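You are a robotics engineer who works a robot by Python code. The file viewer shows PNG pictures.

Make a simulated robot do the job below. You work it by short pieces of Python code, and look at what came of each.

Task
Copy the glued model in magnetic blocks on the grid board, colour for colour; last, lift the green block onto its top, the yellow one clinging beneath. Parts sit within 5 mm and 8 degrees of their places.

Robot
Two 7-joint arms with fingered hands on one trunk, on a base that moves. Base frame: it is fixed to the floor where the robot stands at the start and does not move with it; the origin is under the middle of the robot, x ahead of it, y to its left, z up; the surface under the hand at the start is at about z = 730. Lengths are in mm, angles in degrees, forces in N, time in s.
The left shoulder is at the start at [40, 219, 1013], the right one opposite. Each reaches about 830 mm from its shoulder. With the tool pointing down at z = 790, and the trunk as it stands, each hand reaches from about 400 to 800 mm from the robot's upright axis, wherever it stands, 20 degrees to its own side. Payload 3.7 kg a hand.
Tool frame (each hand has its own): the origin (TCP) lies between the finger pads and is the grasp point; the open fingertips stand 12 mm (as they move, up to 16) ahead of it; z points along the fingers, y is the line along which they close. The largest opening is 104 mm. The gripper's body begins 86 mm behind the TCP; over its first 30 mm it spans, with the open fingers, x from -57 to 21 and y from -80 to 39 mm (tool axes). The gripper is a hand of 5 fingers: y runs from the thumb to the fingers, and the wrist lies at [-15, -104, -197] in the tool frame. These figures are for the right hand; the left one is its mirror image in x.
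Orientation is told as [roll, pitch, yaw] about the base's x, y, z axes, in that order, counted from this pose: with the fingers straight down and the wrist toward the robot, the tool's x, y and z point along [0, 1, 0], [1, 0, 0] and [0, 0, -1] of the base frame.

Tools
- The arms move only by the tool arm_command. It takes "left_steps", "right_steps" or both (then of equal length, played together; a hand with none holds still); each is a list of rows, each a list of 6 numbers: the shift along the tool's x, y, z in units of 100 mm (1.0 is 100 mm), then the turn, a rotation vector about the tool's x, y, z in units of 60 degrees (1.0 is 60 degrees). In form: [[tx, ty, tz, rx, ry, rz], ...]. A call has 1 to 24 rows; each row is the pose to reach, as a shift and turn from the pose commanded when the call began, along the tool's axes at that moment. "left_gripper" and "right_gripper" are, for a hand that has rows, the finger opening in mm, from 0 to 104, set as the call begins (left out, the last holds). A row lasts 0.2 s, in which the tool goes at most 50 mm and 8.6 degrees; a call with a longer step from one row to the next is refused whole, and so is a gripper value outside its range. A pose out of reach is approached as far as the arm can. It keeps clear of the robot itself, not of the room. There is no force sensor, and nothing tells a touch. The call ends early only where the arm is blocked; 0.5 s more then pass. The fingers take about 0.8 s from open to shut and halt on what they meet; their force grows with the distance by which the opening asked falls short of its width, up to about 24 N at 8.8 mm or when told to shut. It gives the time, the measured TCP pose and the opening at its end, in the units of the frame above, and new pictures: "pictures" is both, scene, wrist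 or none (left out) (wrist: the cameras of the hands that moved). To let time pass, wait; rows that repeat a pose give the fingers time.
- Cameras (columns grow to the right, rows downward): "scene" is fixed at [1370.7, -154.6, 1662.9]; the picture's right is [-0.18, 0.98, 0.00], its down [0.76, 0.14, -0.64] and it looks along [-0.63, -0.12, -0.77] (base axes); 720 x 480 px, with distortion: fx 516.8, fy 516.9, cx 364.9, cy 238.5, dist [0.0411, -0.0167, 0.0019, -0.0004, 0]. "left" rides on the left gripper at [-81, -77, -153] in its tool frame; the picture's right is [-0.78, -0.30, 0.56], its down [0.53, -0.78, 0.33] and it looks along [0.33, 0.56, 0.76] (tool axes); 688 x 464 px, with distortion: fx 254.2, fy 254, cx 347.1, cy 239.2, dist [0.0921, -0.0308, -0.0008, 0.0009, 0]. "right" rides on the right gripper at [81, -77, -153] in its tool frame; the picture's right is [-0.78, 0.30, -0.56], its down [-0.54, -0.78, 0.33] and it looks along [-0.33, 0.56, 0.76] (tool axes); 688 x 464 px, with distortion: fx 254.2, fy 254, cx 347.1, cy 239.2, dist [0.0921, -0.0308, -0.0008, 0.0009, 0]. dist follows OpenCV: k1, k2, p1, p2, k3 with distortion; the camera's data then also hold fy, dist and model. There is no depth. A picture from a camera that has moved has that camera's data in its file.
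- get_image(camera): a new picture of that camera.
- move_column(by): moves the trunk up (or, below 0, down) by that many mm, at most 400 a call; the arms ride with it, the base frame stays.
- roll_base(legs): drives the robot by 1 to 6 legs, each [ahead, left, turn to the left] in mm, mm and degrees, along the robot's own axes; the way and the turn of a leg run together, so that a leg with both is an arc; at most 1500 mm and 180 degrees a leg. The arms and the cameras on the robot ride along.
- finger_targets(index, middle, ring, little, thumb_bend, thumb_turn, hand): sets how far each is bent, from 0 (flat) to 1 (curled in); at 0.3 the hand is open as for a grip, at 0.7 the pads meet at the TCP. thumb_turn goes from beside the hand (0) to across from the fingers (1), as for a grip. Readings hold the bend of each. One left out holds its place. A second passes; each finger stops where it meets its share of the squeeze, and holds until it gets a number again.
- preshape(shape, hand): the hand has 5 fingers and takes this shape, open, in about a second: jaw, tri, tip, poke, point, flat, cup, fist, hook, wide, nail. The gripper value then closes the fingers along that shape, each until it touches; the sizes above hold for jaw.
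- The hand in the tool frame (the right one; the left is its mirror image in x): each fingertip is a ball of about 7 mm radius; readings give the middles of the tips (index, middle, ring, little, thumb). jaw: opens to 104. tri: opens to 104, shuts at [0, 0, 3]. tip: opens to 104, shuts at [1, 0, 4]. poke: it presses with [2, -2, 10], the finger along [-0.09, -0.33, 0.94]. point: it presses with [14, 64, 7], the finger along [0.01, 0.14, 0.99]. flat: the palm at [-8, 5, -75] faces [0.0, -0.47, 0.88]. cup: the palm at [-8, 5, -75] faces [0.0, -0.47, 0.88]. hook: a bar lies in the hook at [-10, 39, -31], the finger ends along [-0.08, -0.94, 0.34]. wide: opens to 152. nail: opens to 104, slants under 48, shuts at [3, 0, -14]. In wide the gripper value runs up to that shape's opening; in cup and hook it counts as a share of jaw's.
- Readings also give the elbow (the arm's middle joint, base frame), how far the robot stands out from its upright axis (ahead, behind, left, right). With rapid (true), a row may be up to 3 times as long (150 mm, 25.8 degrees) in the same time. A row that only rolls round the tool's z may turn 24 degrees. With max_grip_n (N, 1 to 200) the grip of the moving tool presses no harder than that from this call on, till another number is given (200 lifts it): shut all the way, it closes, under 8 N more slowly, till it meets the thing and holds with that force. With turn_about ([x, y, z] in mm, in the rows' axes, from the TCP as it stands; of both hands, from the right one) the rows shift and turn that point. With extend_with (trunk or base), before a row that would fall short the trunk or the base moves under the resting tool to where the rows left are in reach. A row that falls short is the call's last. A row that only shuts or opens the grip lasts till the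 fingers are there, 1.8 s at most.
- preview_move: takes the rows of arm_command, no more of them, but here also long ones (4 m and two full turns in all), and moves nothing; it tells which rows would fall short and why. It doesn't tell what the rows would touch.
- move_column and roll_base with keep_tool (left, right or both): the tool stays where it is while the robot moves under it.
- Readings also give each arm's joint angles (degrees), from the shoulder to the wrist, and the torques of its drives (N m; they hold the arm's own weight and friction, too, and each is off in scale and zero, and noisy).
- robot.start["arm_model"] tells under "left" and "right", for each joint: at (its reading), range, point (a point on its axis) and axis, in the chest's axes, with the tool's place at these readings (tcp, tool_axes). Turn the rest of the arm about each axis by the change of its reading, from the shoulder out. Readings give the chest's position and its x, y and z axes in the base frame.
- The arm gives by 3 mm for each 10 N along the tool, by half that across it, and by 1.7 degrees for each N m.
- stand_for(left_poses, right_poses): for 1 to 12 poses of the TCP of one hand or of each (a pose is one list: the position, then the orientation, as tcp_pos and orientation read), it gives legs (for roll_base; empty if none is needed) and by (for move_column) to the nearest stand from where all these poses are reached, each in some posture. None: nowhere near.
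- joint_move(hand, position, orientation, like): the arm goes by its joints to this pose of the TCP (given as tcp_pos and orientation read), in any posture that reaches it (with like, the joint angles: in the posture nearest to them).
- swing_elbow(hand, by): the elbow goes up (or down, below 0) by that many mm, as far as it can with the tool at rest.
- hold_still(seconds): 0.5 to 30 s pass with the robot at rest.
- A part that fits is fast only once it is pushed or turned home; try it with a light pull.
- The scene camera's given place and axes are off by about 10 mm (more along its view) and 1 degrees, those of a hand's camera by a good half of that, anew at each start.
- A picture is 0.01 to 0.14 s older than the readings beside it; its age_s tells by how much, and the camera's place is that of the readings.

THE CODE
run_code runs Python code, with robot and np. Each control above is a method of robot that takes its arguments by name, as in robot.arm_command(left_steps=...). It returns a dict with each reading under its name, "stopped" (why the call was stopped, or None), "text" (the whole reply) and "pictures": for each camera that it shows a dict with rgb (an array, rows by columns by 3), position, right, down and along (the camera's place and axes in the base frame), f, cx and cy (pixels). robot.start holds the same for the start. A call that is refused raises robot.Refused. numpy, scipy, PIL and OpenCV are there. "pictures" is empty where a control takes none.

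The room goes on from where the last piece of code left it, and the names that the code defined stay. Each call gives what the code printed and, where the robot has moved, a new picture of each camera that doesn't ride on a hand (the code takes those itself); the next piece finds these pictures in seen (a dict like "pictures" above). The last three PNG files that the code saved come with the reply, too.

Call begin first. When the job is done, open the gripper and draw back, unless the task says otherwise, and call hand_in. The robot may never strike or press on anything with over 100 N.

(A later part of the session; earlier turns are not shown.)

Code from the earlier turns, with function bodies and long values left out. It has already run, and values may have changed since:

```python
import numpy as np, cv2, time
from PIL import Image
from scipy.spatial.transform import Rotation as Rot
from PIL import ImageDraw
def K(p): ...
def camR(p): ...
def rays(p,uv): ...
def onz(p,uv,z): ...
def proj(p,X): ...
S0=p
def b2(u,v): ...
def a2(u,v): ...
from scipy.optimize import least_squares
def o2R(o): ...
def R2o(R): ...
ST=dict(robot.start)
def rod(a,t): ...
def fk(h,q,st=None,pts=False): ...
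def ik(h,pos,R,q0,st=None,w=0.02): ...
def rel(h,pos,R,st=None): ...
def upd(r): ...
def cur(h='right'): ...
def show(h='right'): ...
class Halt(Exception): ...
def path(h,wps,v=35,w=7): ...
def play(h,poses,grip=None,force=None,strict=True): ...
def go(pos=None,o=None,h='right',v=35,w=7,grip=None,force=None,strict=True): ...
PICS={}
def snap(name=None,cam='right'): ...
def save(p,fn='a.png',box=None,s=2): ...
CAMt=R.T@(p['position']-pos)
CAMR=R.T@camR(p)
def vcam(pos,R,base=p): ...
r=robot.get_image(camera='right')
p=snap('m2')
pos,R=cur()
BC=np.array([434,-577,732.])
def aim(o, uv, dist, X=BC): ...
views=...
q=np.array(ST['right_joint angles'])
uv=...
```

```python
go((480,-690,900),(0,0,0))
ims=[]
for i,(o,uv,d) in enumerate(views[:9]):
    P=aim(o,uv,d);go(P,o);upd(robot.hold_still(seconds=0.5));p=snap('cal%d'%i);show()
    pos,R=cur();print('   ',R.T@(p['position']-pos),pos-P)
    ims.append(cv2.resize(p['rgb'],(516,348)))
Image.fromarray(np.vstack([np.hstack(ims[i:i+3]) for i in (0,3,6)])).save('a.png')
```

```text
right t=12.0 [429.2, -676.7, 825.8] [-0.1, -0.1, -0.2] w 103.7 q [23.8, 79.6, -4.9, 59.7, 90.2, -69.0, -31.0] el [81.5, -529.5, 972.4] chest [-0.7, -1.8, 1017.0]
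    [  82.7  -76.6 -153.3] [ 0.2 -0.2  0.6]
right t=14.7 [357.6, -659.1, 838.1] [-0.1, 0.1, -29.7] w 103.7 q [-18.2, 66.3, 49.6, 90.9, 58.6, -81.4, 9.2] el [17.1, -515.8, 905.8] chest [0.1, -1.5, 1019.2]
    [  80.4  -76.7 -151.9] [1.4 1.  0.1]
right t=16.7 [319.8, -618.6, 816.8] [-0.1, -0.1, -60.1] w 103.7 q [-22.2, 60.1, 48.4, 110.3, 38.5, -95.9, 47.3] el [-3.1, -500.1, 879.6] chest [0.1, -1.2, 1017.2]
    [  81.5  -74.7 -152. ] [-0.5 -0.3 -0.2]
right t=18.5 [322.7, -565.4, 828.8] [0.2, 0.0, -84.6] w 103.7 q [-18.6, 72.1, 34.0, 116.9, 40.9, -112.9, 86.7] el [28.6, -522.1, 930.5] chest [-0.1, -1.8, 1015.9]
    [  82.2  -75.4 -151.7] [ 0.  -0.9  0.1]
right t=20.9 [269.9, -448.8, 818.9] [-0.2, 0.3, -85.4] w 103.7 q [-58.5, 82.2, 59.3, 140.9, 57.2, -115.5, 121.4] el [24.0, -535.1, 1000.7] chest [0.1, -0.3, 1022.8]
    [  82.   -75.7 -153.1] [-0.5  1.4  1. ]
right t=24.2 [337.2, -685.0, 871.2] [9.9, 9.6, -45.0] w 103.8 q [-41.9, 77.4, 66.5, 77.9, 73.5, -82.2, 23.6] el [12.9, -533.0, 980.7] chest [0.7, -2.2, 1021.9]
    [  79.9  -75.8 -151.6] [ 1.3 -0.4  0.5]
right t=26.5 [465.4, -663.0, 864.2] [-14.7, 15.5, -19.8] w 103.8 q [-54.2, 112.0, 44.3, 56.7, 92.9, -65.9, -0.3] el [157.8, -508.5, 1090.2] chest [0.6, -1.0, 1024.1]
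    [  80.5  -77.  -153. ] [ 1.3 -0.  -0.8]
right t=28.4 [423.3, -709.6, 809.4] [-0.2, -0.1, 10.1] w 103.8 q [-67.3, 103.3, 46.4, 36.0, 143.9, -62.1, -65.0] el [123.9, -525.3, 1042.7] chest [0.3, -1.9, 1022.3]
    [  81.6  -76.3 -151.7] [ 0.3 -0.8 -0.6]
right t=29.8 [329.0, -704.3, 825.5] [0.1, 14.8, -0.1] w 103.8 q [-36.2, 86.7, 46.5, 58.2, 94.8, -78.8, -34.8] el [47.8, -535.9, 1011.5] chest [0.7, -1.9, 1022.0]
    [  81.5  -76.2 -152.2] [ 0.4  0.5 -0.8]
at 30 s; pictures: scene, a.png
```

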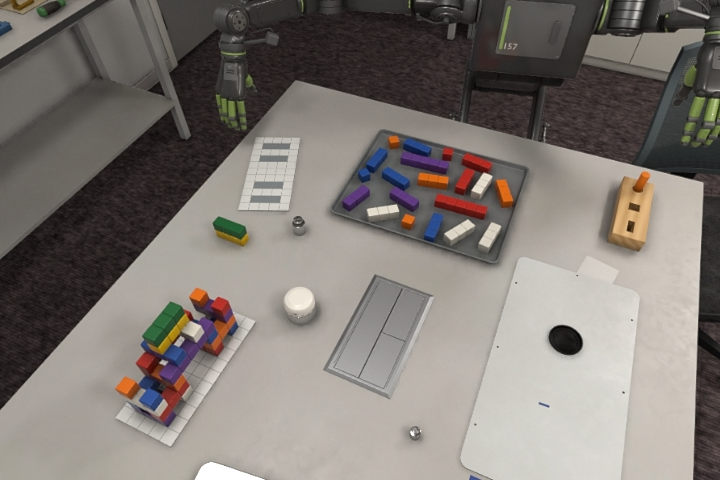

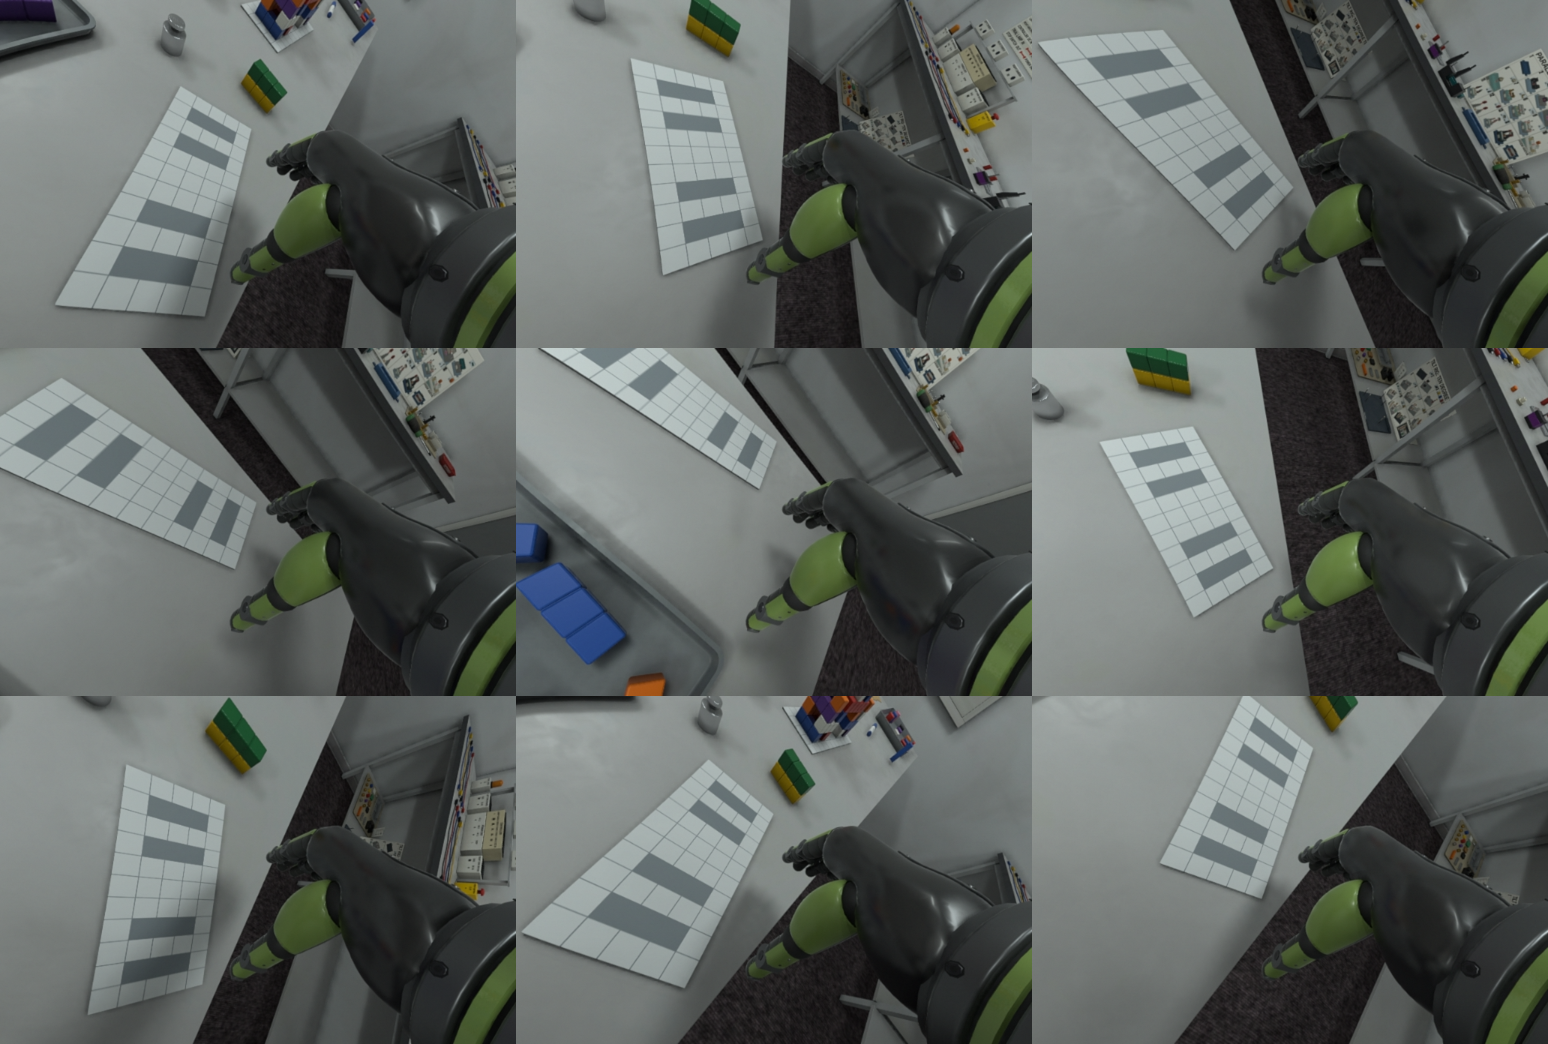

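```python
from scipy.ndimage import map_coordinates, gaussian_filter
man={0:[(180,86),(252,128),(205,316),(55,304)],1:[(631,59),(723,80),(762,241),(663,274)],2:[(1038,42),(1163,29),(1292,188),(1234,249)],
3:[None,(61,377),(256,502),(234,569)],4:[None,None,(778,442),(759,489)],5:[(1100,441),(1193,427),(1273,568),(1196,617)],6:[(126,765),(225,804),(203,984),(88,1014)],7:[(708,759),(773,816),(685,988),(522,933)],8:[None,(1313,747),(1262,898),(1160,863)]}
CB=np.array([[137.5,62.5,0],[137.5,-62.5,0],[-137.5,-62.5,0],[-137.5,62.5,0]])
def Rz(a): return Rot.from_euler('z',a,degrees=True).as_matrix()
def adj(p,x):
    # correction in camera frame: x[:3] mm, x[3:6] deg
    d=dict(p);M=camR(p);d['position']=np.array(p['position'])+M@x[:3]
    M=M@Rot.from_rotvec(np.radians(x[3:6])).as_matrix();d['right'],d['down'],d['along']=M.T;return d
def B2W(X,b): return (np.array(X)*(b[4] if len(b)>4 else 1))@Rz(b[3]).T+b[:3]
def f(x):
    o=[]
    for i,c in man.items():
        pc=adj(PICS['cal%d'%i],x[:6]);uv=proj(pc,B2W(CB,x[6:10]))
        for k in range(4):
            if c[k]: o+=list(uv[k]-(np.array([c[k][0]-516*(i%3),c[k][1]-348*(i//3)])+.5)/.75+.5)
    return np.array(o)
s=least_squares(f,np.r_[np.zeros(6),434,-577,732,9]);X0=s.x
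np.set_printoptions(precision=2);print(X0,np.std(s.fun))
# ridge samples
def gridsamples():
    S=[];T=[]
    gray=lambda j,i:(j in(1,3,7,9)) and 1<=i<=3
    for j in range(1,11):
        for i in range(5):
            if gray(j,i) or gray(j-1,i): continue
            for t in(.3,.5,.7): S.append([-137.5+25*j,-62.5+25*(i+t),0]);T.append([0,1,0])
    for i in range(1,5):
        for j in range(11):
            if gray(j,i) or gray(j,i-1): continue
            for t in(.3,.5,.7): S.append([-137.5+25*(j+t),-62.5+25*i,0]);T.append([1,0,0])
    return np.array(S),np.array(T,float)
GS,GT=gridsamples()
def ridges(pc,b,rng=3.0,minc=6,mask=None):
    g=gaussian_filter(pc['rgb'].astype(float).mean(2),0.6)
    uv=proj(pc,B2W(GS,b));t=proj(pc,B2W(GS+GT,b))-uv;t/=np.linalg.norm(t,axis=1)[:,None];n=np.c_[-t[:,1],t[:,0]]
    ss=np.arange(-rng-2,rng+2.01,.25);idx=[];obs=[]
    H,W=g.shape
    for k in range(len(uv)):
        if not(8<uv[k,0]<W-8 and 8<uv[k,1]<H-8): continue
        if mask is not None and not mask[k]: continue
        pr=0
        for a in(-1.5,0,1.5):
            P=uv[k]+a*t[k]+ss[:,None]*n[k];pr=pr+map_coordinates(g,[P[:,1],P[:,0]],order=3 if 0 else 1)/3
        c=(pr[:-16]+pr[16:])/2-pr[8:-8];m=np.argmax(c)
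        if c[m]<minc or m==0 or m==len(c)-1 or abs(pr[m]-pr[m+16])>0.8*c[m]+3 or pr[m]<60: continue
        lo=max(0,m-4);hi=min(len(c),m+5);w=np.clip(c[lo:hi]-.5*c[m],0,None);d=(ss[8:-8][lo:hi]*w).sum()/w.sum()
        idx.append(k);obs.append(uv[k]+d*n[k])
    idx=np.array(idx,int);return idx,np.array(obs).reshape(-1,2),n[idx]
OB={};PV={}
for i in range(9):
    p=PICS['cal%d'%i];x=X0[:6].copy()
    for it in range(3):
        idx,obs,n=ridges(adj(p,x),X0[6:10])
        s=least_squares(lambda x:((proj(adj(p,x),B2W(GS[idx],X0[6:10]))-obs)*n).sum(1),x,loss='soft_l1',f_scale=.3);x=s.x
    OB[i]=(idx,obs,n);PV[i]=x;print(i,len(idx),x,np.std(s.fun))
```

```text
[   4.37    5.07   -2.09   -0.62   -1.09    0.12  455.89 -614.47  734.73   10.05] 1.1700731555155337
0 162 [ 2.36  5.66 -0.28 -0.73 -0.63 -0.03] 0.059780827195780865
1 162 [ 2.85  4.05 -2.06 -0.69 -0.65  0.  ] 0.0835997500399989
2 162 [ 2.69  4.4  -2.47 -0.65 -0.71 -0.11] 0.05618142983688514
3 157 [ 2.83  4.22 -2.63 -0.68 -0.69  0.04] 0.06901765775727774
4 142 [ 2.49  5.74 -0.65 -0.63 -0.71 -0.01] 0.07084932745606792
5 162 [ 2.08  3.38 -2.3  -0.74 -0.65  0.03] 0.05621712939565474
6 162 [ 0.88  4.38 -1.74 -0.6  -0.55 -0.03] 0.0831252118355264
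7 162 [ 2.78  5.32 -1.78 -0.72 -0.68 -0.02] 0.04654176313394411
8 162 [ 2.69  5.75 -2.28 -0.6  -0.63 -0.05] 0.05668869997773016
at 30 s; pictures: none, as the robot has not moved
```

```python
# true camera pose in board frame per picture
def cam_in_board(pc,b):
    return Rz(b[3]).T@(pc['position']-b[:3]),Rz(b[3]).T@camR(pc)
CIB=[cam_in_board(adj(PICS['cal%d'%i],PV[i]),X0[6:10]) for i in range(9)]
NOMt=np.array([81,-77,-153.])
def tool_from(p,src,i=None):
    if src=='tcp': return np.array(p['st']['right_tcp_pos']),o2R(p['st']['right_orientation'])
    if src=='cam':
        R=camR(p)@CAMR.T;return p['position']-R@NOMt,R
    if src=='cmd':
        o,uv,d=views[i];return aim(o,uv,d),o2R(o)
CAMR=Rot.from_matrix([o2R(PICS[k]['st']['right_orientation']).T@camR(PICS[k]) for k in PICS]).mean().as_matrix()
for src in('tcp','cam','cmd'):
    T=[tool_from(PICS['cal%d'%i],src,i) for i in range(9)]
    def f(x):
        o=[];Rb=Rot.from_euler('xyz',[x[10],x[11],x[9]],degrees=True).as_matrix()
        for (t,R),(c,M) in zip(T,CIB):
            Mt=CAMR@Rot.from_rotvec(np.radians(x[3:6])).as_matrix()
            Rw=Rb@M@Mt.T;tw=Rb@c+x[6:9]-Rw@(NOMt+x[:3])
            o+=list(tw-t)+list(np.degrees(Rot.from_matrix(Rw@R.T).as_rotvec())*4)
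        return np.r_[o,x[10:12]*100]
    s=least_squares(f,np.r_[np.zeros(6),X0[6:10],0,0]);res=s.fun[:-2].reshape(9,6)
    print(src,s.x,'\n',res.std(0)/[1,1,1,4,4,4],np.sqrt(np.diag(np.linalg.inv(s.jac.T@s.jac)))*res.std())
    print(res/[1,1,1,4,4,4])
```

```text
tcp [  -2.06   -3.73    1.2    -0.91   -0.54    0.32  455.51 -613.63  733.13    9.62   -0.      0.  ] 
 [0.29 0.42 0.49 0.1  0.04 0.09] [0.3  0.27 0.85 0.06 0.04 0.09 0.24 0.23 0.85 0.1  0.   0.  ]
[[ 0.34  0.86 -0.44  0.04 -0.07  0.11]
 [-0.28 -0.37  0.3   0.01  0.02  0.12]
 [ 0.42 -0.63  0.47  0.03  0.04  0.02]
 [ 0.19  0.1   0.46  0.06  0.03 -0.11]
 [ 0.08  0.37 -0.28 -0.03 -0.    0.12]
 [-0.39 -0.19 -0.93  0.23 -0.02 -0.  ]
 [ 0.2  -0.05  0.52 -0.16 -0.09 -0.07]
 [-0.2  -0.31 -0.36 -0.06 -0.06 -0.13]
 [-0.34  0.21  0.27 -0.01 -0.02  0.  ]]
cam [  -2.91   -4.8    -1.41   -0.89   -0.55    0.31  455.24 -614.11  735.07    9.63    0.     -0.  ] 
 [0.43 0.4  0.87 0.04 0.04 0.05] [0.36 0.32 1.02 0.08 0.05 0.1  0.29 0.27 1.02 0.12 0.   0.  ]
[[ 0.27 -0.97 -1.36 -0.08  0.04 -0.04]
 [ 0.49 -0.13  0.78 -0.03  0.01 -0.04]
 [-0.06  0.1   0.83  0.02  0.05  0.09]
 [-0.26 -0.07  1.08  0.01 -0.02 -0.05]
 [-0.51  0.28 -1.12 -0.01 -0.03  0.02]
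 [ 0.61  0.26  0.5  -0.   -0.04 -0.09]
 [ 0.39  0.42 -0.99  0.03 -0.01  0.03]
 [-0.27 -0.23  0.04 -0.03  0.04 -0.02]
 [-0.65  0.33  0.24  0.07 -0.06  0.05]]
cmd [  -2.26   -3.18   -0.52   -0.66   -0.64   -0.06  455.61 -613.81  734.72   10.05   -0.      0.  ] 
 [0.69 0.86 0.47 0.13 0.16 0.2 ] [0.55 0.5  1.57 0.12 0.08 0.16 0.44 0.42 1.57 0.19 0.01 0.01]
[[-0.07  0.68  0.04  0.   -0.16 -0.13]
 [ 0.69  0.7   0.28  0.03  0.13  0.39]
 [-0.18 -0.91  0.12 -0.07  0.03 -0.12]
 [ 0.27 -0.75  0.4   0.1  -0.22  0.25]
 [-1.17  1.46  0.75  0.26  0.17 -0.31]
 [ 1.16 -0.04 -0.23 -0.07 -0.15 -0.01]
 [ 0.44  0.32 -0.12  0.19  0.2   0.03]
 [-0.33 -1.43 -1.02 -0.18 -0.17 -0.07]
 [-0.81 -0.03 -0.22  0.02 -0.21 -0.16]]
at 30 s; pictures: none, as the robot has not moved
```

```python
T=[]
def toolpose(p):
    t1,R1=tool_from(p,'tcp');t2,R2=tool_from(p,'cam')
    return (t1+t2)/2,Rot.from_matrix([R1,R2]).mean().as_matrix()
T=[toolpose(PICS['cal%d'%i]) for i in range(9)]
s=least_squares(f,np.r_[np.zeros(6),X0[6:10],0,0]);print(s.x,s.fun[:-2].reshape(9,6).std(0))
HEt=NOMt+s.x[:3];HER=CAMR@Rot.from_rotvec(np.radians(s.x[3:6])).as_matrix();BRD=s.x[6:10].copy()
def camat(p,t,R):
    d=dict(p);d['position']=t+R@HEt;d['right'],d['down'],d['along']=(R@HER).T;d['tool']=(t,R);return d
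def cc(p):
    if isinstance(p,str): p=PICS[p]
    return camat(p,*toolpose(p))
TC=np.array([450,-185,735.])
go((400,-560,930),(0,0,0))
tv=[((0,0,0),(190,230),330,(470,-280,735)),((0,0,0),(190,230),330,(500,-90,735)),((0,0,40),(190,230),330,(400,-80,735)),((0,0,-40),(190,230),330,(380,-260,735)),((0,0,-40),(190,230),330,(520,-190,735))]
ims=[]
for i,(o,uv,d,X) in enumerate(tv):
    P=aim(o,uv,d,X);print(P,ik('right',P,o2R(o),np.array(ST['right_joint angles'])))
    go(P,o);upd(robot.hold_still(seconds=0.5));p=snap('t%d'%i);show();ims.append(p['rgb'])
ims.append(ims[0]*0)
Image.fromarray(np.vstack([np.hstack(ims[i:i+2]) for i in (0,2,4)])).save('a.png')
```

```text
[  -2.48   -4.27   -0.1    -0.9    -0.54    0.32  455.38 -613.87  734.1     9.62   -0.     -0.  ] [0.26 0.22 0.56 0.2  0.11 0.22]
[ 431.08 -404.41  888.14] (array([-32.55,  90.98,  44.92, 116.5 ,  78.8 , -67.89,  29.56]), np.float64(0.009792676292923666))
right t=34.2 [428.6, -403.4, 889.6] [-0.1, 0.0, -0.1] w 103.8 q [-27.4, 91.1, 40.3, 117.0, 78.9, -68.5, 29.9] el [59.9, -535.7, 1028.6] chest [0.8, -0.3, 1019.6]
[ 461.08 -214.41  888.14] (array([-46.25, 125.99,  51.28, 123.93,  73.44, -60.43,  72.99]), np.float64(0.012426183451099896))
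right t=37.1 [462.0, -215.7, 888.9] [0.1, 0.3, 0.4] w 103.8 q [-42.9, 127.8, 47.2, 123.5, 75.0, -57.5, 72.9] el [189.1, -458.0, 1160.9] chest [0.7, -0.1, 1020.7]
[ 450.15 -200.33  888.14] (array([-51.41, 118.28,  55.96, 117.66,  97.82, -46.55,  13.26]), np.float64(0.021577271513158722))
right t=39.3 [449.7, -200.4, 887.8] [-0.2, -0.1, 40.0] w 103.8 q [-47.1, 120.0, 50.5, 118.1, 99.0, -43.8, 13.6] el [175.6, -486.8, 1130.6] chest [0.9, -0.8, 1022.9]
[ 270.21 -330.29  888.14] (array([ -47.85,   94.73,   70.99,  141.  ,   83.54, -106.67,   90.41]), np.float64(53.05834859556688))
ERR 106.96688455192779 time_s: 41.1
left_tcp_pos: [481.9, 260.5, 1041.5]
left_orientation: [0.0, 0.0, 0.0]
left_gripper_width: 103.8
left_shape: jaw
left_bend: [0.3, 0.3, 0.3, 0.3, 0.3, 0.97]
left_fingertips: [[-6.0, 58.3, 3.8], [11.0, 59.4, 3.8], [27.8, 59.1, 0.4], [42.8, 57.0, -18.7], [0.7, -59.6, 2.9]]
left_joint angles: [123.5, 57.7, -91.0, 104.8, -92.9, 86.7, -132.9]
left_joint torques: [9.67, -5.15, 6.92, -2.39, -0.71, -0.68, -0.33]
left_elbow: [196.1, 476.6, 1124.6]
right_tcp_pos: [356.0, -266.4, 887.2]
right_orientation: [0.2, 0.2, -2.0]
right_gripper_width: 103.8
right_shape: jaw
right_bend: [0.3, 0.3, 0.3,
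Traceback (most recent call last):
  File "code12", line 20, in <module>
    go(P,o);upd(robot.hold_still(seconds=0.5));p=snap('t%d'%i);show();ims.append(p['rgb'])
    ~~^^^^^
  File "code5", line 38, in go
    return play(h,path(h,[(p0 if pos is None else pos,R)],v,w),grip,force,strict)
  File "code5", line 32, in play
    if strict: raise Halt()
               ^^^^^^^^^^^^
Halt
at 41 s; pictures: scene
```

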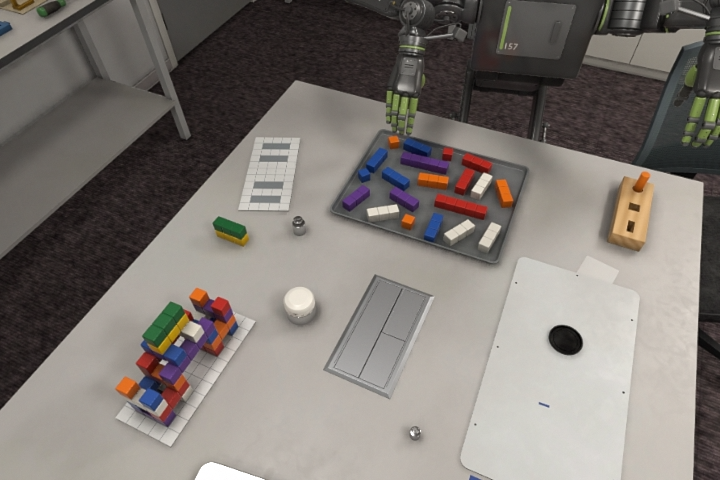

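```python
print(ST['right_joint angles'])
def prev(h,poses):
    if len(poses)>24:
        ix=np.unique(np.round(np.linspace(0,len(poses)-1,24)).astype(int));poses=[poses[i] for i in ix]
    return robot.preview_move(**{h+'_steps':[rel(h,p,R) for p,R in poses]})['text']
def gos(wps,h='right',v=35,w=7,grip=None,force=None,strict=True,check=True):
    wps=[(np.array(p,float),o if np.shape(o)==(3,3) else o2R(o)) for p,o in wps]
    ps=path(h,wps,v,w)
    if check:
        t=prev(h,ps)
        if not t.startswith('every row'): print('PREVIEW:',t);raise Halt()
    return play(h,ps,grip,force,strict)
def go(pos=None,o=None,h='right',**k):
    p0,Ra=cur(h);return gos([(p0 if pos is None else pos,Ra if o is None else o)],h,**k)
snap('t3')
for i,(P,o) in enumerate([((430,-260,890),(0,0,-40)),((400,-430,870),(0,0,30))]):
    go(P,o);upd(robot.hold_still(seconds=0.5));snap('t%d'%(4+i));show()
ims=[PICS['t%d'%i]['rgb'] for i in range(6)]
Image.fromarray(np.vstack([np.hstack(ims[i:i+2]) for i in (0,2,4)])).save('a.png')
```

```text
[-30.3, 102.1, 44.0, 143.8, 73.0, -73.4, 68.4]
right t=43.3 [432.0, -261.4, 890.7] [-0.1, -0.1, -39.5] w 103.8 q [-41.8, 131.6, 47.4, 127.3, 76.6, -82.0, 111.7] el [197.5, -446.2, 1180.0] chest [1.1, -0.6, 1022.1]
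right t=46.9 [397.9, -429.4, 870.8] [-0.1, -0.3, 29.8] w 103.8 q [-25.0, 80.2, 41.3, 108.3, 97.3, -72.2, -17.5] el [34.3, -530.9, 981.9] chest [-0.4, -1.2, 1022.5]
at 47 s; pictures: scene, a.png
```

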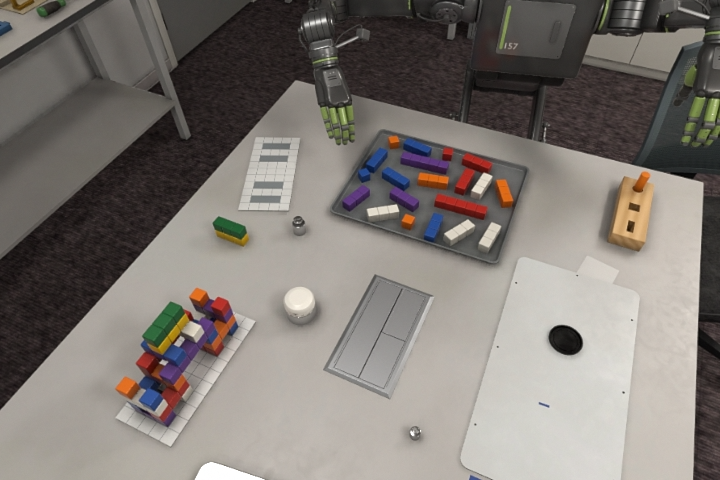

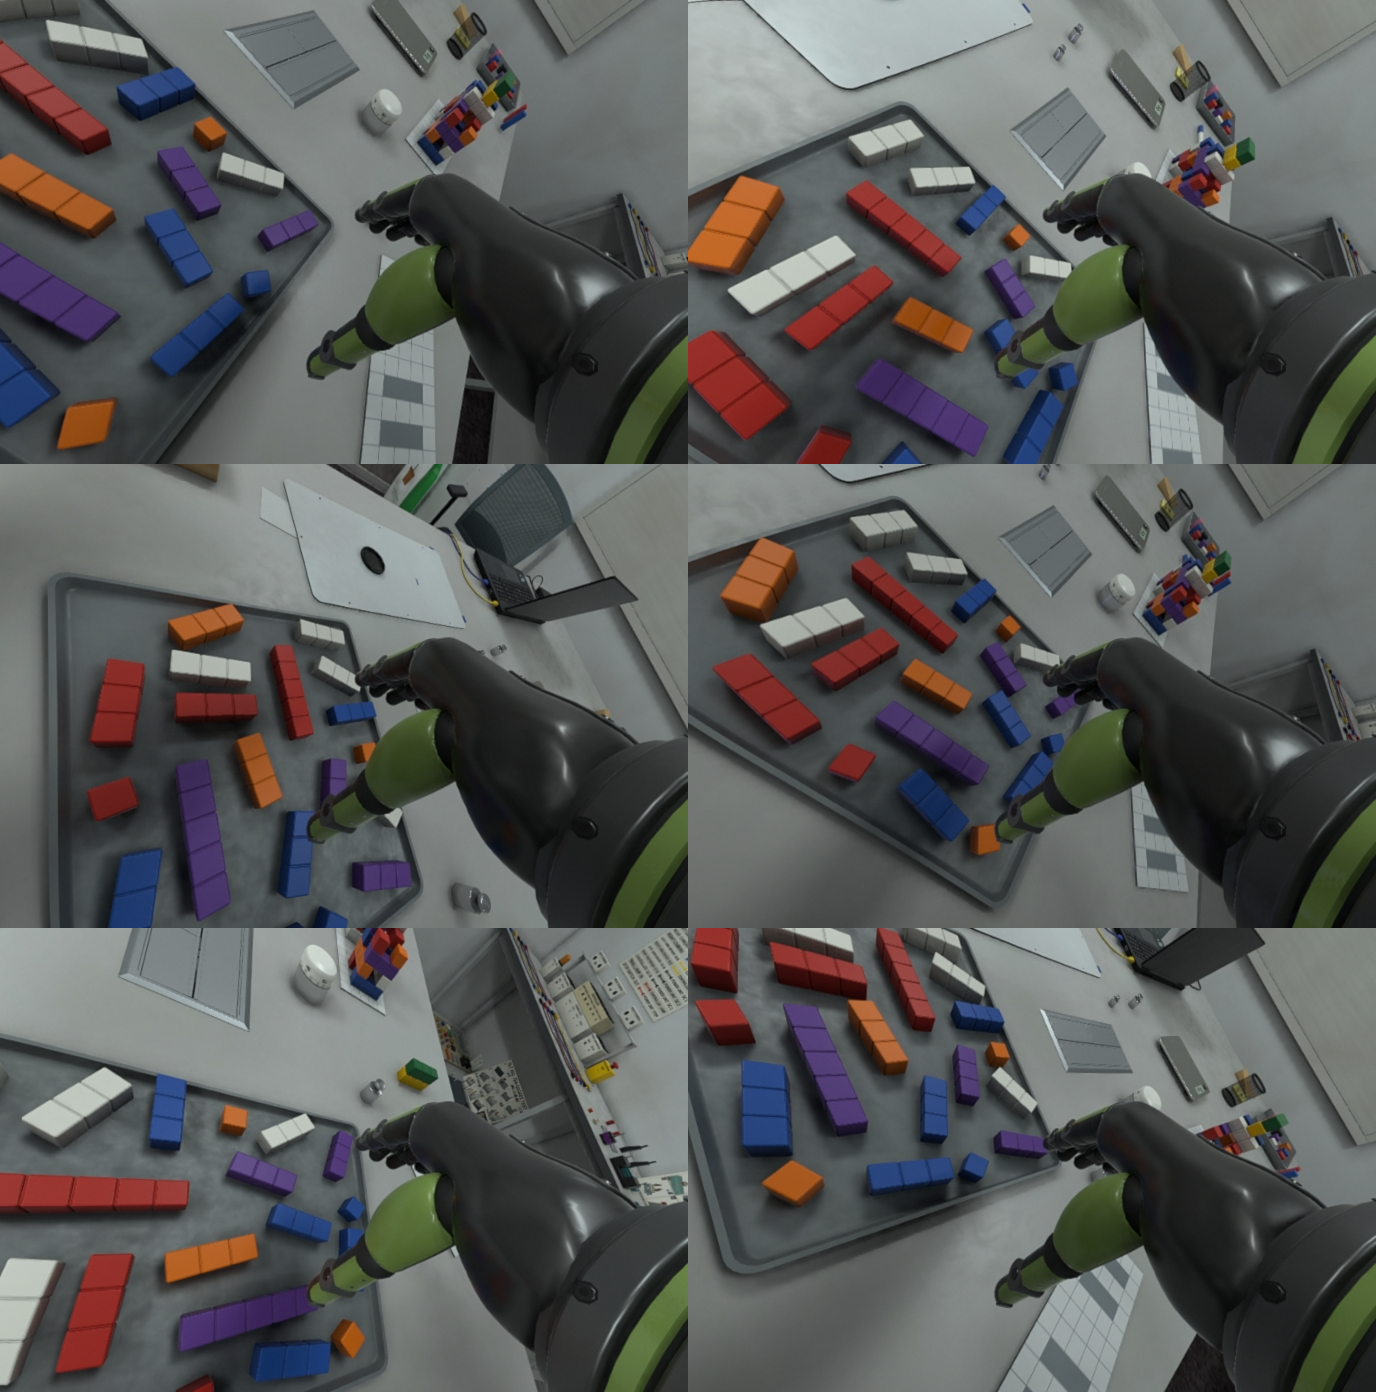

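```python
def classify(rgb):
    hsv=cv2.cvtColor(np.ascontiguousarray(rgb),cv2.COLOR_RGB2HSV).astype(int);h,s,v=hsv[...,0]*2,hsv[...,1],hsv[...,2]
    c=np.zeros(h.shape,int)
    sat=(s>110)&(v>22)
    c[sat&((h<12)|(h>340))]=1;c[sat&(h>=14)&(h<36)]=2;c[sat&(h>205)&(h<238)]=3;c[(s>80)&(v>22)&(h>250)&(h<300)]=4
    c[(s<45)&(v>128)]=5;c[sat&(h>115)&(h<165)]=6;c[sat&(h>=38)&(h<60)]=7
    return c
COL={'r':1,'o':2,'b':3,'p':4,'w':5,'g':6,'y':7}
raw={'o1a':[(871,131)],'b3a':[(935,140),(1022,175)],'r1':[(1115,183)],'r3a':[(1208,211),(1290,247)],'p5':[(928,205),(1098,246)],'b3b':[(820,185),(773,235)],'b1':[(738,278)],'b3c':[(848,275),(915,318)],
'o3a':[(1005,298),(1097,310)],'r3b':[(1212,280),(1173,338)],'w3a':[(1292,297),(1247,357)],'o3b':[(1355,328),(1383,400)],'p3a':[(737,357),(672,407)],'p3b':[(885,363),(955,408)],'r5':[(1085,395),(1268,446)],
'w3b':[(775,457),(872,441)],'o1b':[(938,487)],'b3d':[(1070,482),(1037,550)],'w3c':[(1208,511),(1127,562)],'w3d':[(1331,524),(1283,593)]}
BL={}
for k,pts in raw.items():
    X=onz(S0,[b2(*q) for q in pts],758)+[21,-35,0];c=X.mean(0);yaw=np.degrees(np.arctan2(*(X[-1]-X[0])[1::-1])) if len(X)>1 else 0
    BL[k]=np.array([c[0],c[1],746,yaw])
BL['o1a'][3]=10;BL['b1'][3]=25;BL['o1b'][3]=-10;BL['r1'][3]=-5
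HW=12.5
SG=np.array([[a,b,c] for a in(-1,1) for b in(-1,1) for c in(-1,1)],float)
def hd(k): return np.array([int(k[1])*12.5-(12.5-HW),HW,HW])
def pose(x):
    return np.array(x[:3]),(Rz(x[3]) if len(x)==4 else Rot.from_euler('xyz',[x[4],x[5],x[3]],degrees=True).as_matrix())
def corners(k,x):
    t,R=pose(x);return (SG*hd(k))@R.T+t
EDG=[(a,b) for a in range(8) for b in range(a+1,8) if np.abs(SG[a]-SG[b]).sum()==2]
def draw(pc,items,s=2,box=None,col=(255,255,0),pts=None):
    im=Image.fromarray(pc['rgb']);o=np.zeros(2)
    if box is not None: im=im.crop(tuple(int(b) for b in box));o=np.array([int(box[0]),int(box[1])])
    im=im.resize((int(im.width*s),int(im.height*s)),Image.BICUBIC);d=ImageDraw.Draw(im)
    for k,x in items.items():
        C=corners(k,x);t,R=pose(x)
        if (((C-pc['position'])@np.array(pc['along']))/np.linalg.norm(C-pc['position'],axis=1)).min()<0.45: continue
        cl=R.T@(pc['position']-t);h=hd(k)
        for a,b in EDG:
            ax=[i for i in range(3) if SG[a][i]==SG[b][i]]
            if not any(cl[i]*SG[a][i]>h[i] for i in ax): continue
            uv=(proj(pc,np.linspace(C[a],C[b],5))-o+.5)*s-.5;d.line([tuple(q) for q in uv],fill=col,width=1)
    if pts is not None:
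        for q in (np.array(pts).reshape(-1,2)-o+.5)*s-.5: d.ellipse([q[0]-2,q[1]-2,q[0]+2,q[1]+2],outline=(0,255,255))
    return im
draw(cc('t3'),BL).save('a.png');draw(cc('t5'),BL).save('b.png')
```

```text
at 47 s; pictures: a.png, b.png
```

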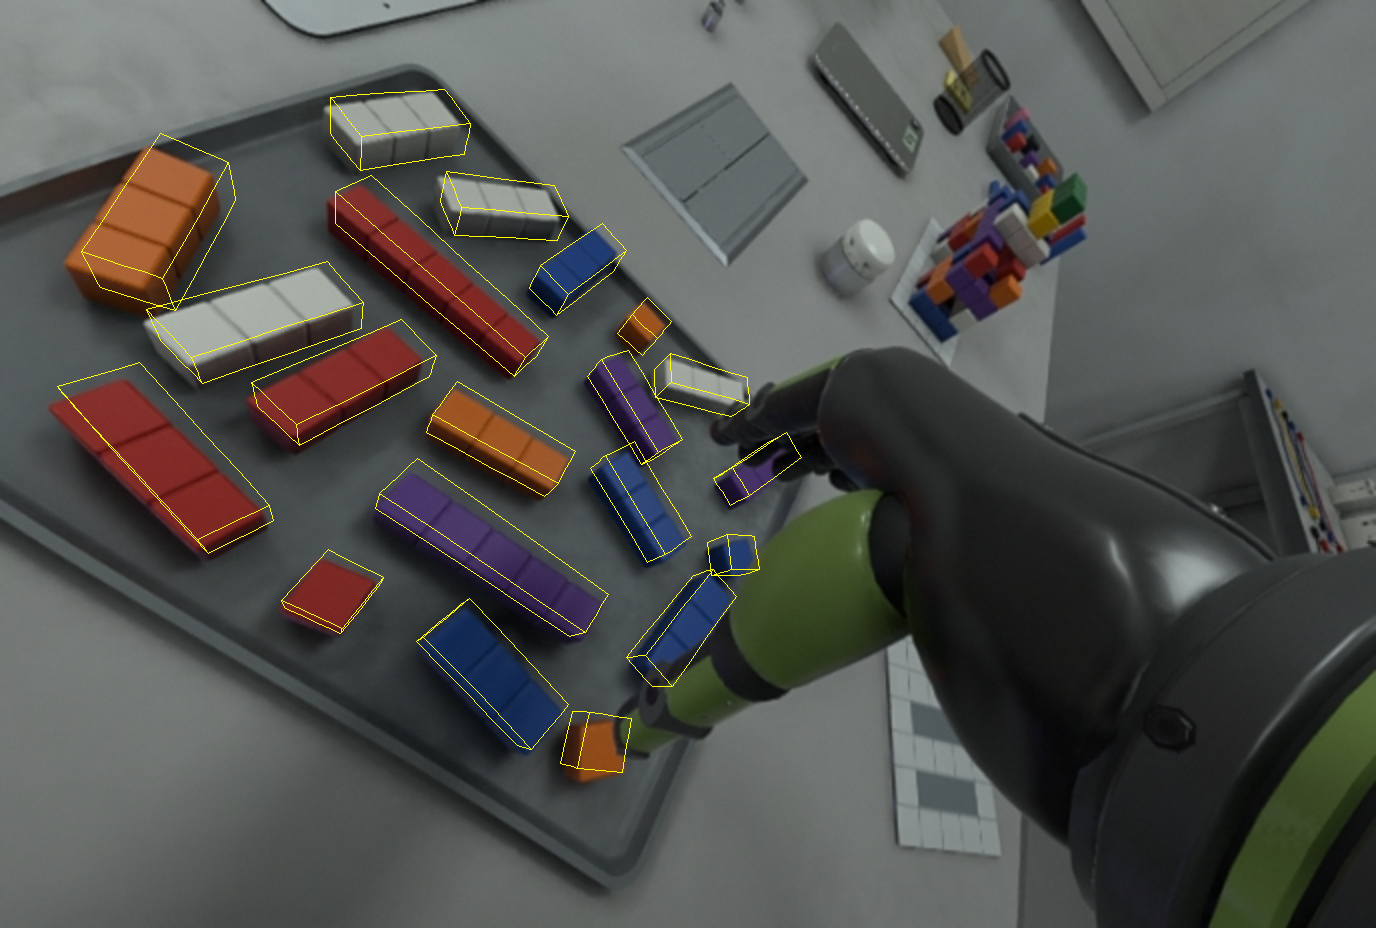

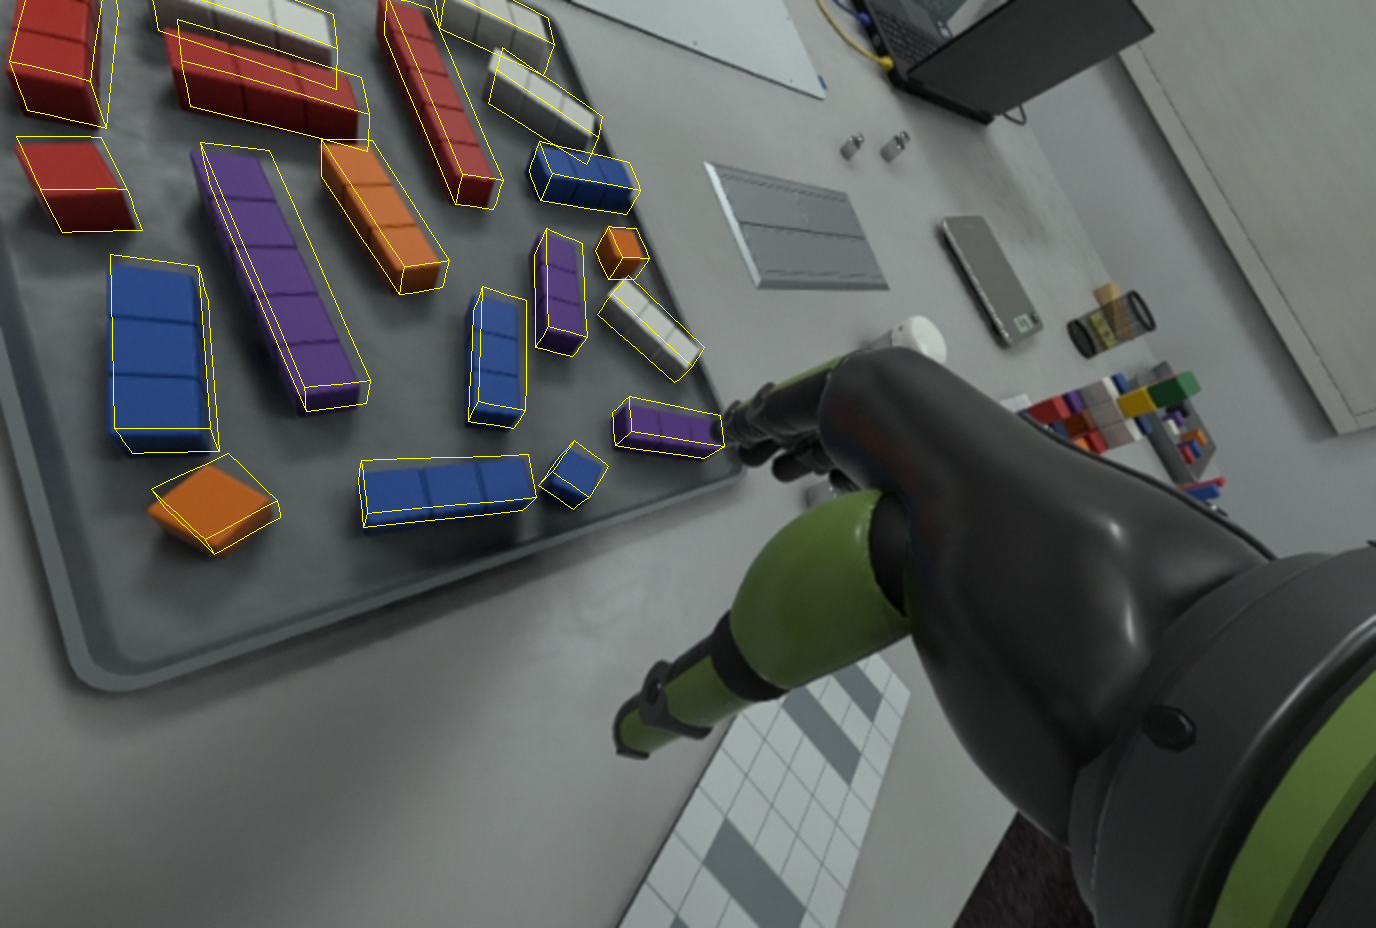

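```python
RR=1.2
def hit(o,D,k,x,tmax,m=0.0):
    t,R=pose(x);ol=R.T@(o-t);Dl=D@R;h=hd(k)+m
    with np.errstate(divide='ignore',invalid='ignore'):
        a=(-h-ol)/Dl;b=(h-ol)/Dl
    t0=np.minimum(a,b).max(1);t1=np.maximum(a,b).min(1)
    return (t0<t1)&(t0<tmax)&(t1>0)
def silh(pc,k,x,step=3.0):
    t,R=pose(x);cl=R.T@(pc['position']-t);h=hd(k)-RR;S=[];Tn=[];N=[]
    for a,b in EDG:
        ax=[i for i in range(3) if SG[a][i]==SG[b][i]];fr=[cl[i]*SG[a][i]>h[i] for i in ax]
        if fr[0]==fr[1]: continue
        A=SG[a]*h;B=SG[b]*h;L=np.linalg.norm(B-A);e=(B-A)/L
        n=np.cross(e,A-cl);n/=np.linalg.norm(n)
        if n@((A+B)/2)<0:n=-n
        for s_ in np.arange(2.0,L-1.9,step):
            S.append(A+e*s_+n*RR);Tn.append(e);N.append(n)
    return np.array(S),np.array(Tn),np.array(N)
def prep(pc):
    if 'cls' not in pc:
        pc['fl']=pc['rgb'].astype(float);pc['cls']=classify(cv2.GaussianBlur(pc['rgb'],(0,0),0.7))
    return pc
HM_open=np.zeros((464,688),np.uint8)
cv2.fillPoly(HM_open,[np.array([(350,210),(420,170),(460,168),(520,205),(640,272),(688,272),(688,464),(545,464),(528,420),(470,370),(450,325),(385,355),(358,373),(315,384),(302,368),(315,335),(362,295),(370,268),(400,245),(365,238)],np.int32)],1)
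def feat(C,col):
    s=C.sum(-1)+20
    if col=='w': return C.min(-1)
    w={'r':[1,-.5,-.5],'o':[1,0,-1],'b':[-1,0,1],'p':[.4,-1,.6],'g':[-.6,1,-.4],'y':[.5,.5,-1]}[col]
    return C@np.array(w,float)
def edges(pc,k,x,rng=4,others={},hm=None):
    prep(pc);S,Tn,N=silh(pc,k,x)
    E=(np.zeros((0,3)),np.zeros((0,2)),np.zeros((0,2)))
    if len(S)==0: return E
    t,R=pose(x);W=S@R.T+t;D=W-pc['position'];dist=np.linalg.norm(D,axis=1);D=D/dist[:,None]
    ok=(D@np.array(pc['along']))>0.45
    for k2,x2 in others.items():
        if k2!=k: ok&=~hit(pc['position'],D,k2,x2,dist-1,0.5)
    uv=proj(pc,W);tt=proj(pc,W+Tn@R.T)-uv;tt/=np.linalg.norm(tt,axis=1)[:,None];n=np.c_[-tt[:,1],tt[:,0]]
    n*=np.sign(((proj(pc,W+N@R.T)-uv)*n).sum(1))[:,None]
    H,Wd=pc['cls'].shape;ok&=(uv[:,0]>5)&(uv[:,0]<Wd-6)&(uv[:,1]>5)&(uv[:,1]<H-6)
    if hm is None: hm=pc.get('hm')
    ss=np.arange(-rng-3,rng+3.01,.25);o=[];c=COL[k[0]]
    for i in np.where(ok)[0]:
        P=uv[i]+ss[:,None]*n[i];Pi=np.clip(np.round(P).astype(int),0,[Wd-1,H-1]);cl=pc['cls'][Pi[:,1],Pi[:,0]]==c
        tr=[j for j in np.where(cl[:-1]&~cl[1:])[0] if 10<=j<len(ss)-11 and cl[j-6:j].all() and not cl[j+1:j+9].any()]
        if not tr: continue
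        j=min(tr,key=lambda j:abs(ss[j]))
        if hm is not None and hm[Pi[j,1],Pi[j,0]]: continue
        C=np.stack([map_coordinates(pc['fl'][...,ch],[P[j-10:j+11,1],P[j-10:j+11,0]],order=1,mode='nearest') for ch in range(3)],-1)
        F=feat(C,k[0]);g=np.clip(F[:-1]-F[1:],0,None)
        if g.sum()<12: continue
        g=np.clip(g-.3*g.max(),0,None);d=((ss[j-10:j+10]+.125)*g).sum()/g.sum()
        o.append((S[i],uv[i]+d*n[i],n[i]))
    if not o: return E
    return tuple(np.array(a) for a in zip(*o))
def fit(k,x,pcs,free=(0,1,2,3),rngs=(8,5,3,2),others={},prior=None):
    x=np.array(x,float);free=list(free);x00=x.copy()
    for rng in rngs:
        Es=[edges(pc,k,x,rng,others) for pc in pcs];n=sum(len(e[0]) for e in Es)
        if n<8: return x,n,9.
        def f(y):
            z=x.copy();z[free]=y;t,R=pose(z)
            r=[((proj(pc,e[0]@R.T+t)-e[1])*e[2]).sum(1) for pc,e in zip(pcs,Es) if len(e[0])]
            r.append((y-x00[free])*(0.01 if prior is None else np.array(prior)))
            return np.concatenate(r)
        s=least_squares(f,x[free],loss='soft_l1',f_scale=.4);x[free]=s.x
    fit.last=(Es,s)
    return x,n,np.sqrt(np.mean(s.fun[:n]**2))
TP=[cc('t%d'%i) for i in range(6)]
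for pc in TP: pc['hm']=HM_open
for rep in range(2):
  for k in BL:
    x,n,e=fit(k,BL[k],TP,others=BL,rngs=(10,6,3,2) if rep==0 else (3,2));BL[k]=x
    if rep: print(k,x,n,'%.2f'%e,'%.2f'%np.median(fit.last[1].fun[:n]))
draw(TP[3],BL).save('a.png');draw(TP[5],BL).save('b.png')
```

```text
o1a [ 295.19 -314.    744.42   22.26] 157 1.19 0.63
b3a [ 307.29 -247.41  744.7    67.33] 283 1.37 0.68
r1 [ 316.37 -165.51  745.03    1.7 ] 151 1.33 0.57
r3a [339.77 -87.75 744.84  68.22] 232 1.22 0.73
p5 [ 361.09 -222.16  744.84   80.83] 528 1.12 0.38
b3b [ 373.1  -346.23  745.45  -19.41] 242 0.84 0.32
b1 [ 435.2  -368.92  745.16   30.74] 194 1.07 0.46
b3c [ 433.35 -287.41  743.9    58.5 ] 393 1.00 0.51
o3a [ 424.45 -192.23  744.74   87.74] 425 0.85 0.40
r3b [ 411.81 -113.    743.79  -16.21] 363 0.95 0.44
w3a [423.49 -62.48 728.84 -20.55] 128 1.00 -0.14
o3b [436.5  -14.81 741.94  16.17] 208 0.85 0.24
p3a [ 517.7  -372.15  745.41  -32.03] 299 1.11 0.60
p3b [ 501.04 -255.12  743.67   60.09] 385 0.66 0.32
r5 [ 500.59 -116.29  743.07   79.32] 581 0.68 0.36
w3b [ 556.13 -298.68  744.14  112.69] 170 0.55 0.07
o1b [ 572.72 -234.61  744.59  -16.18] 225 0.67 0.37
b3d [ 580.43 -173.11  744.45  -10.84] 438 0.90 0.58
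w3c [ 583.12 -113.9   744.39  -42.83] 191 0.60 0.31
w3d [618.18 -25.73 710.93 -20.39] 111 1.04 0.04
at 47 s; pictures: a.png, b.png
```

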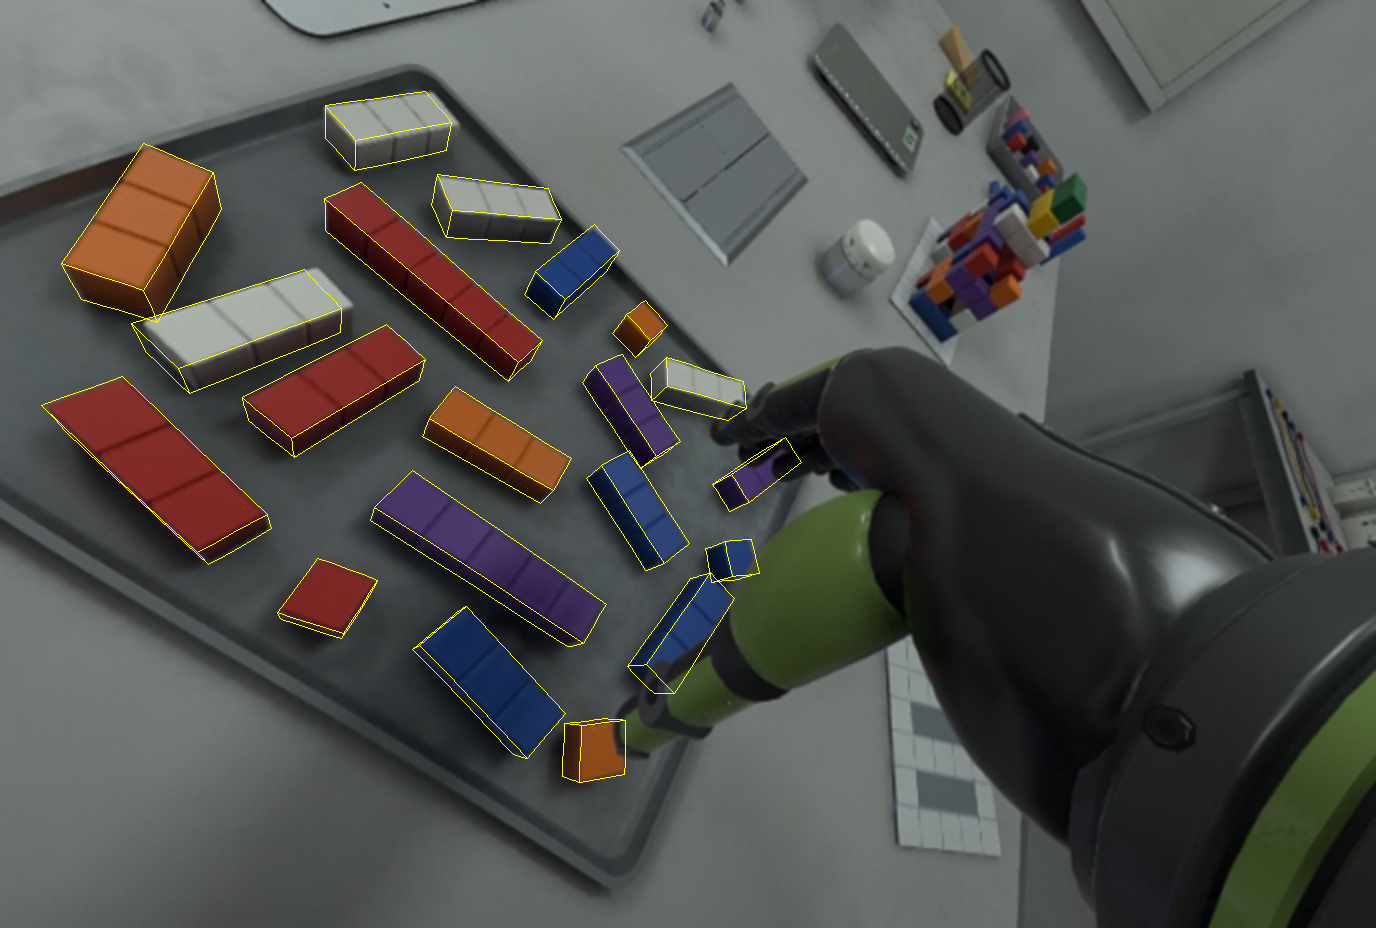

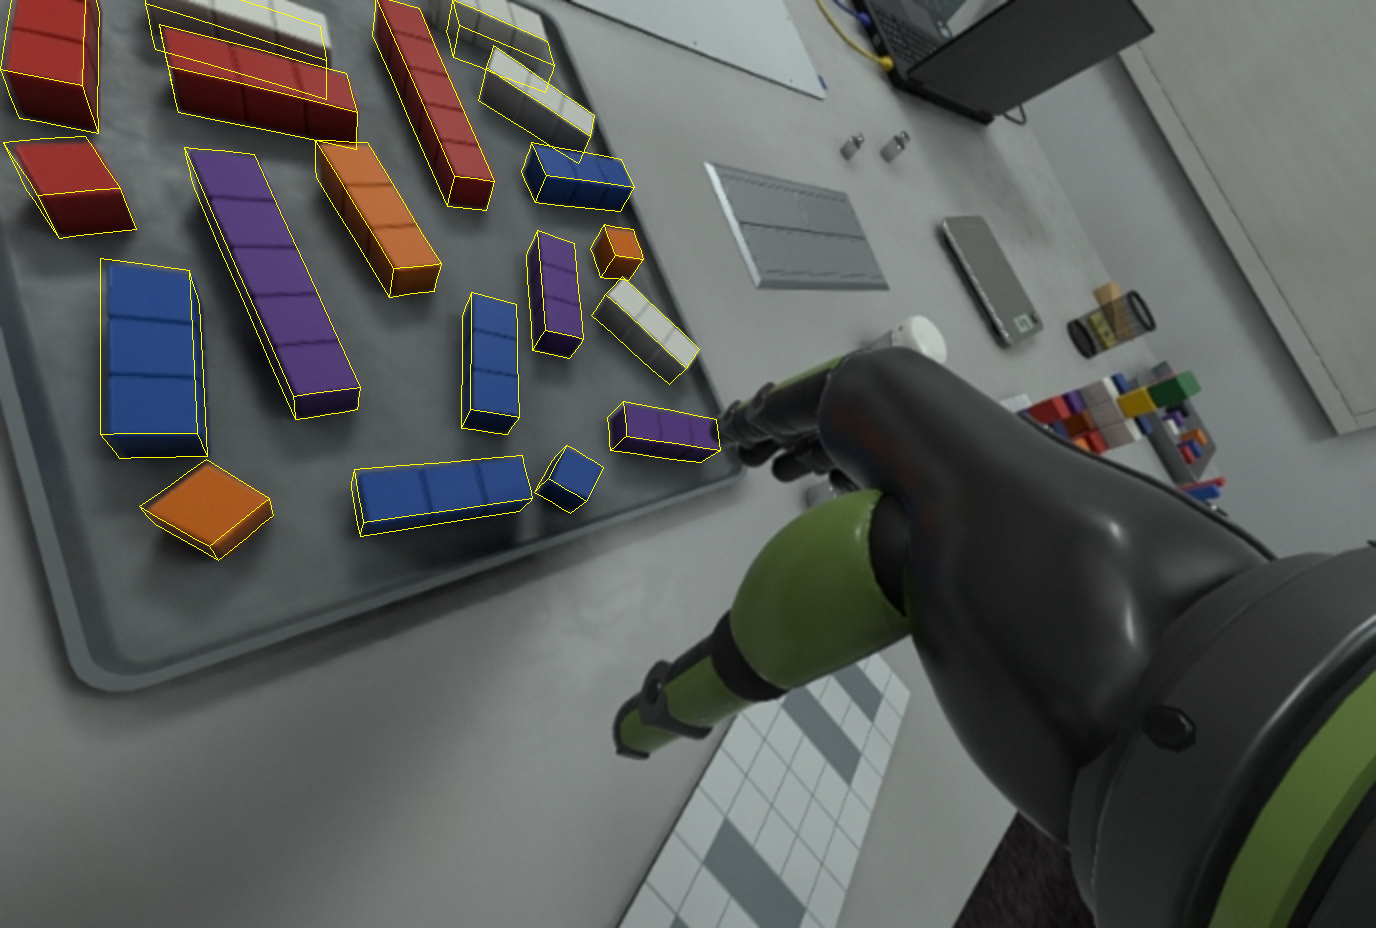

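```python
ks=[k for k in BL if k[0]!='w']
for HW,RR in [(12.5,1.2),(12.5,2.5),(12.25,1.2),(12.25,2.0),(12.0,1.0),(12.0,1.5)]:
    es=[];zs=[];ms=[]
    for k in ks[::2]:
        x,n,e=fit(k,BL[k],TP,others=BL,rngs=(3,));es.append(np.median(np.abs(fit.last[1].fun[:n])));zs.append(x[2]);ms.append(np.median(fit.last[1].fun[:n]))
    print(HW,RR,np.mean(es),np.mean(zs),np.std(zs),np.mean(ms))
g=PICS['t3']['rgb'];print(g[168,100:135].min(1),g[150:200,120].min(1),g[40:95,190].min(1))
save(PICS['t2'],'a.png',(60,120,330,340),5)
```

```text
12.5 1.2 0.5346185243943876 744.3511457934613 1.067307431184946 0.4509211520587208
12.5 2.5 0.46810340269432504 745.2424438694703 0.4119875571928131 0.2132071609394113
12.25 1.2 0.47600128840091416 745.0749906554579 0.5602295094331116 0.19646713206179028
12.25 2.0 0.4714910163553126 745.6480597298521 0.5210520312158673 0.05256654559818961
12.0 1.0 0.47865822900551 745.6376799155025 0.5946528453168484 -0.015913867877137035
12.0 1.5 0.4852221790703844 746.0213599470809 0.818700845150441 -0.10693207537571377
[168 168 168 168 168 168 168 167 168 167 166 167 167 169 168 167 168 167 167 165 158 150 134 126 142 159 166 166 164 162 157 145 143 129 112] [169 169 169 170 169 168 168 168 169 169 169 168 167 161 145 130 133 150 158 164 167 163 145 112  77  57  52  50  46  44  41  41  37  35  35  34  35  36  39
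  39  39  40  41  41  41  42  44  45  47  49] [ 42  41  41  41  42  41  42  39  51 106 150 157 158 157 156 156 156 155 149 141 136 141 150 156 158 158 159 158 155 137  97  77  73  71  68  66  65  63  61
  59  55  51  49  47  46  42  45  47  49  51  54  56  57  58  59]
at 47 s; pictures: a.png
```

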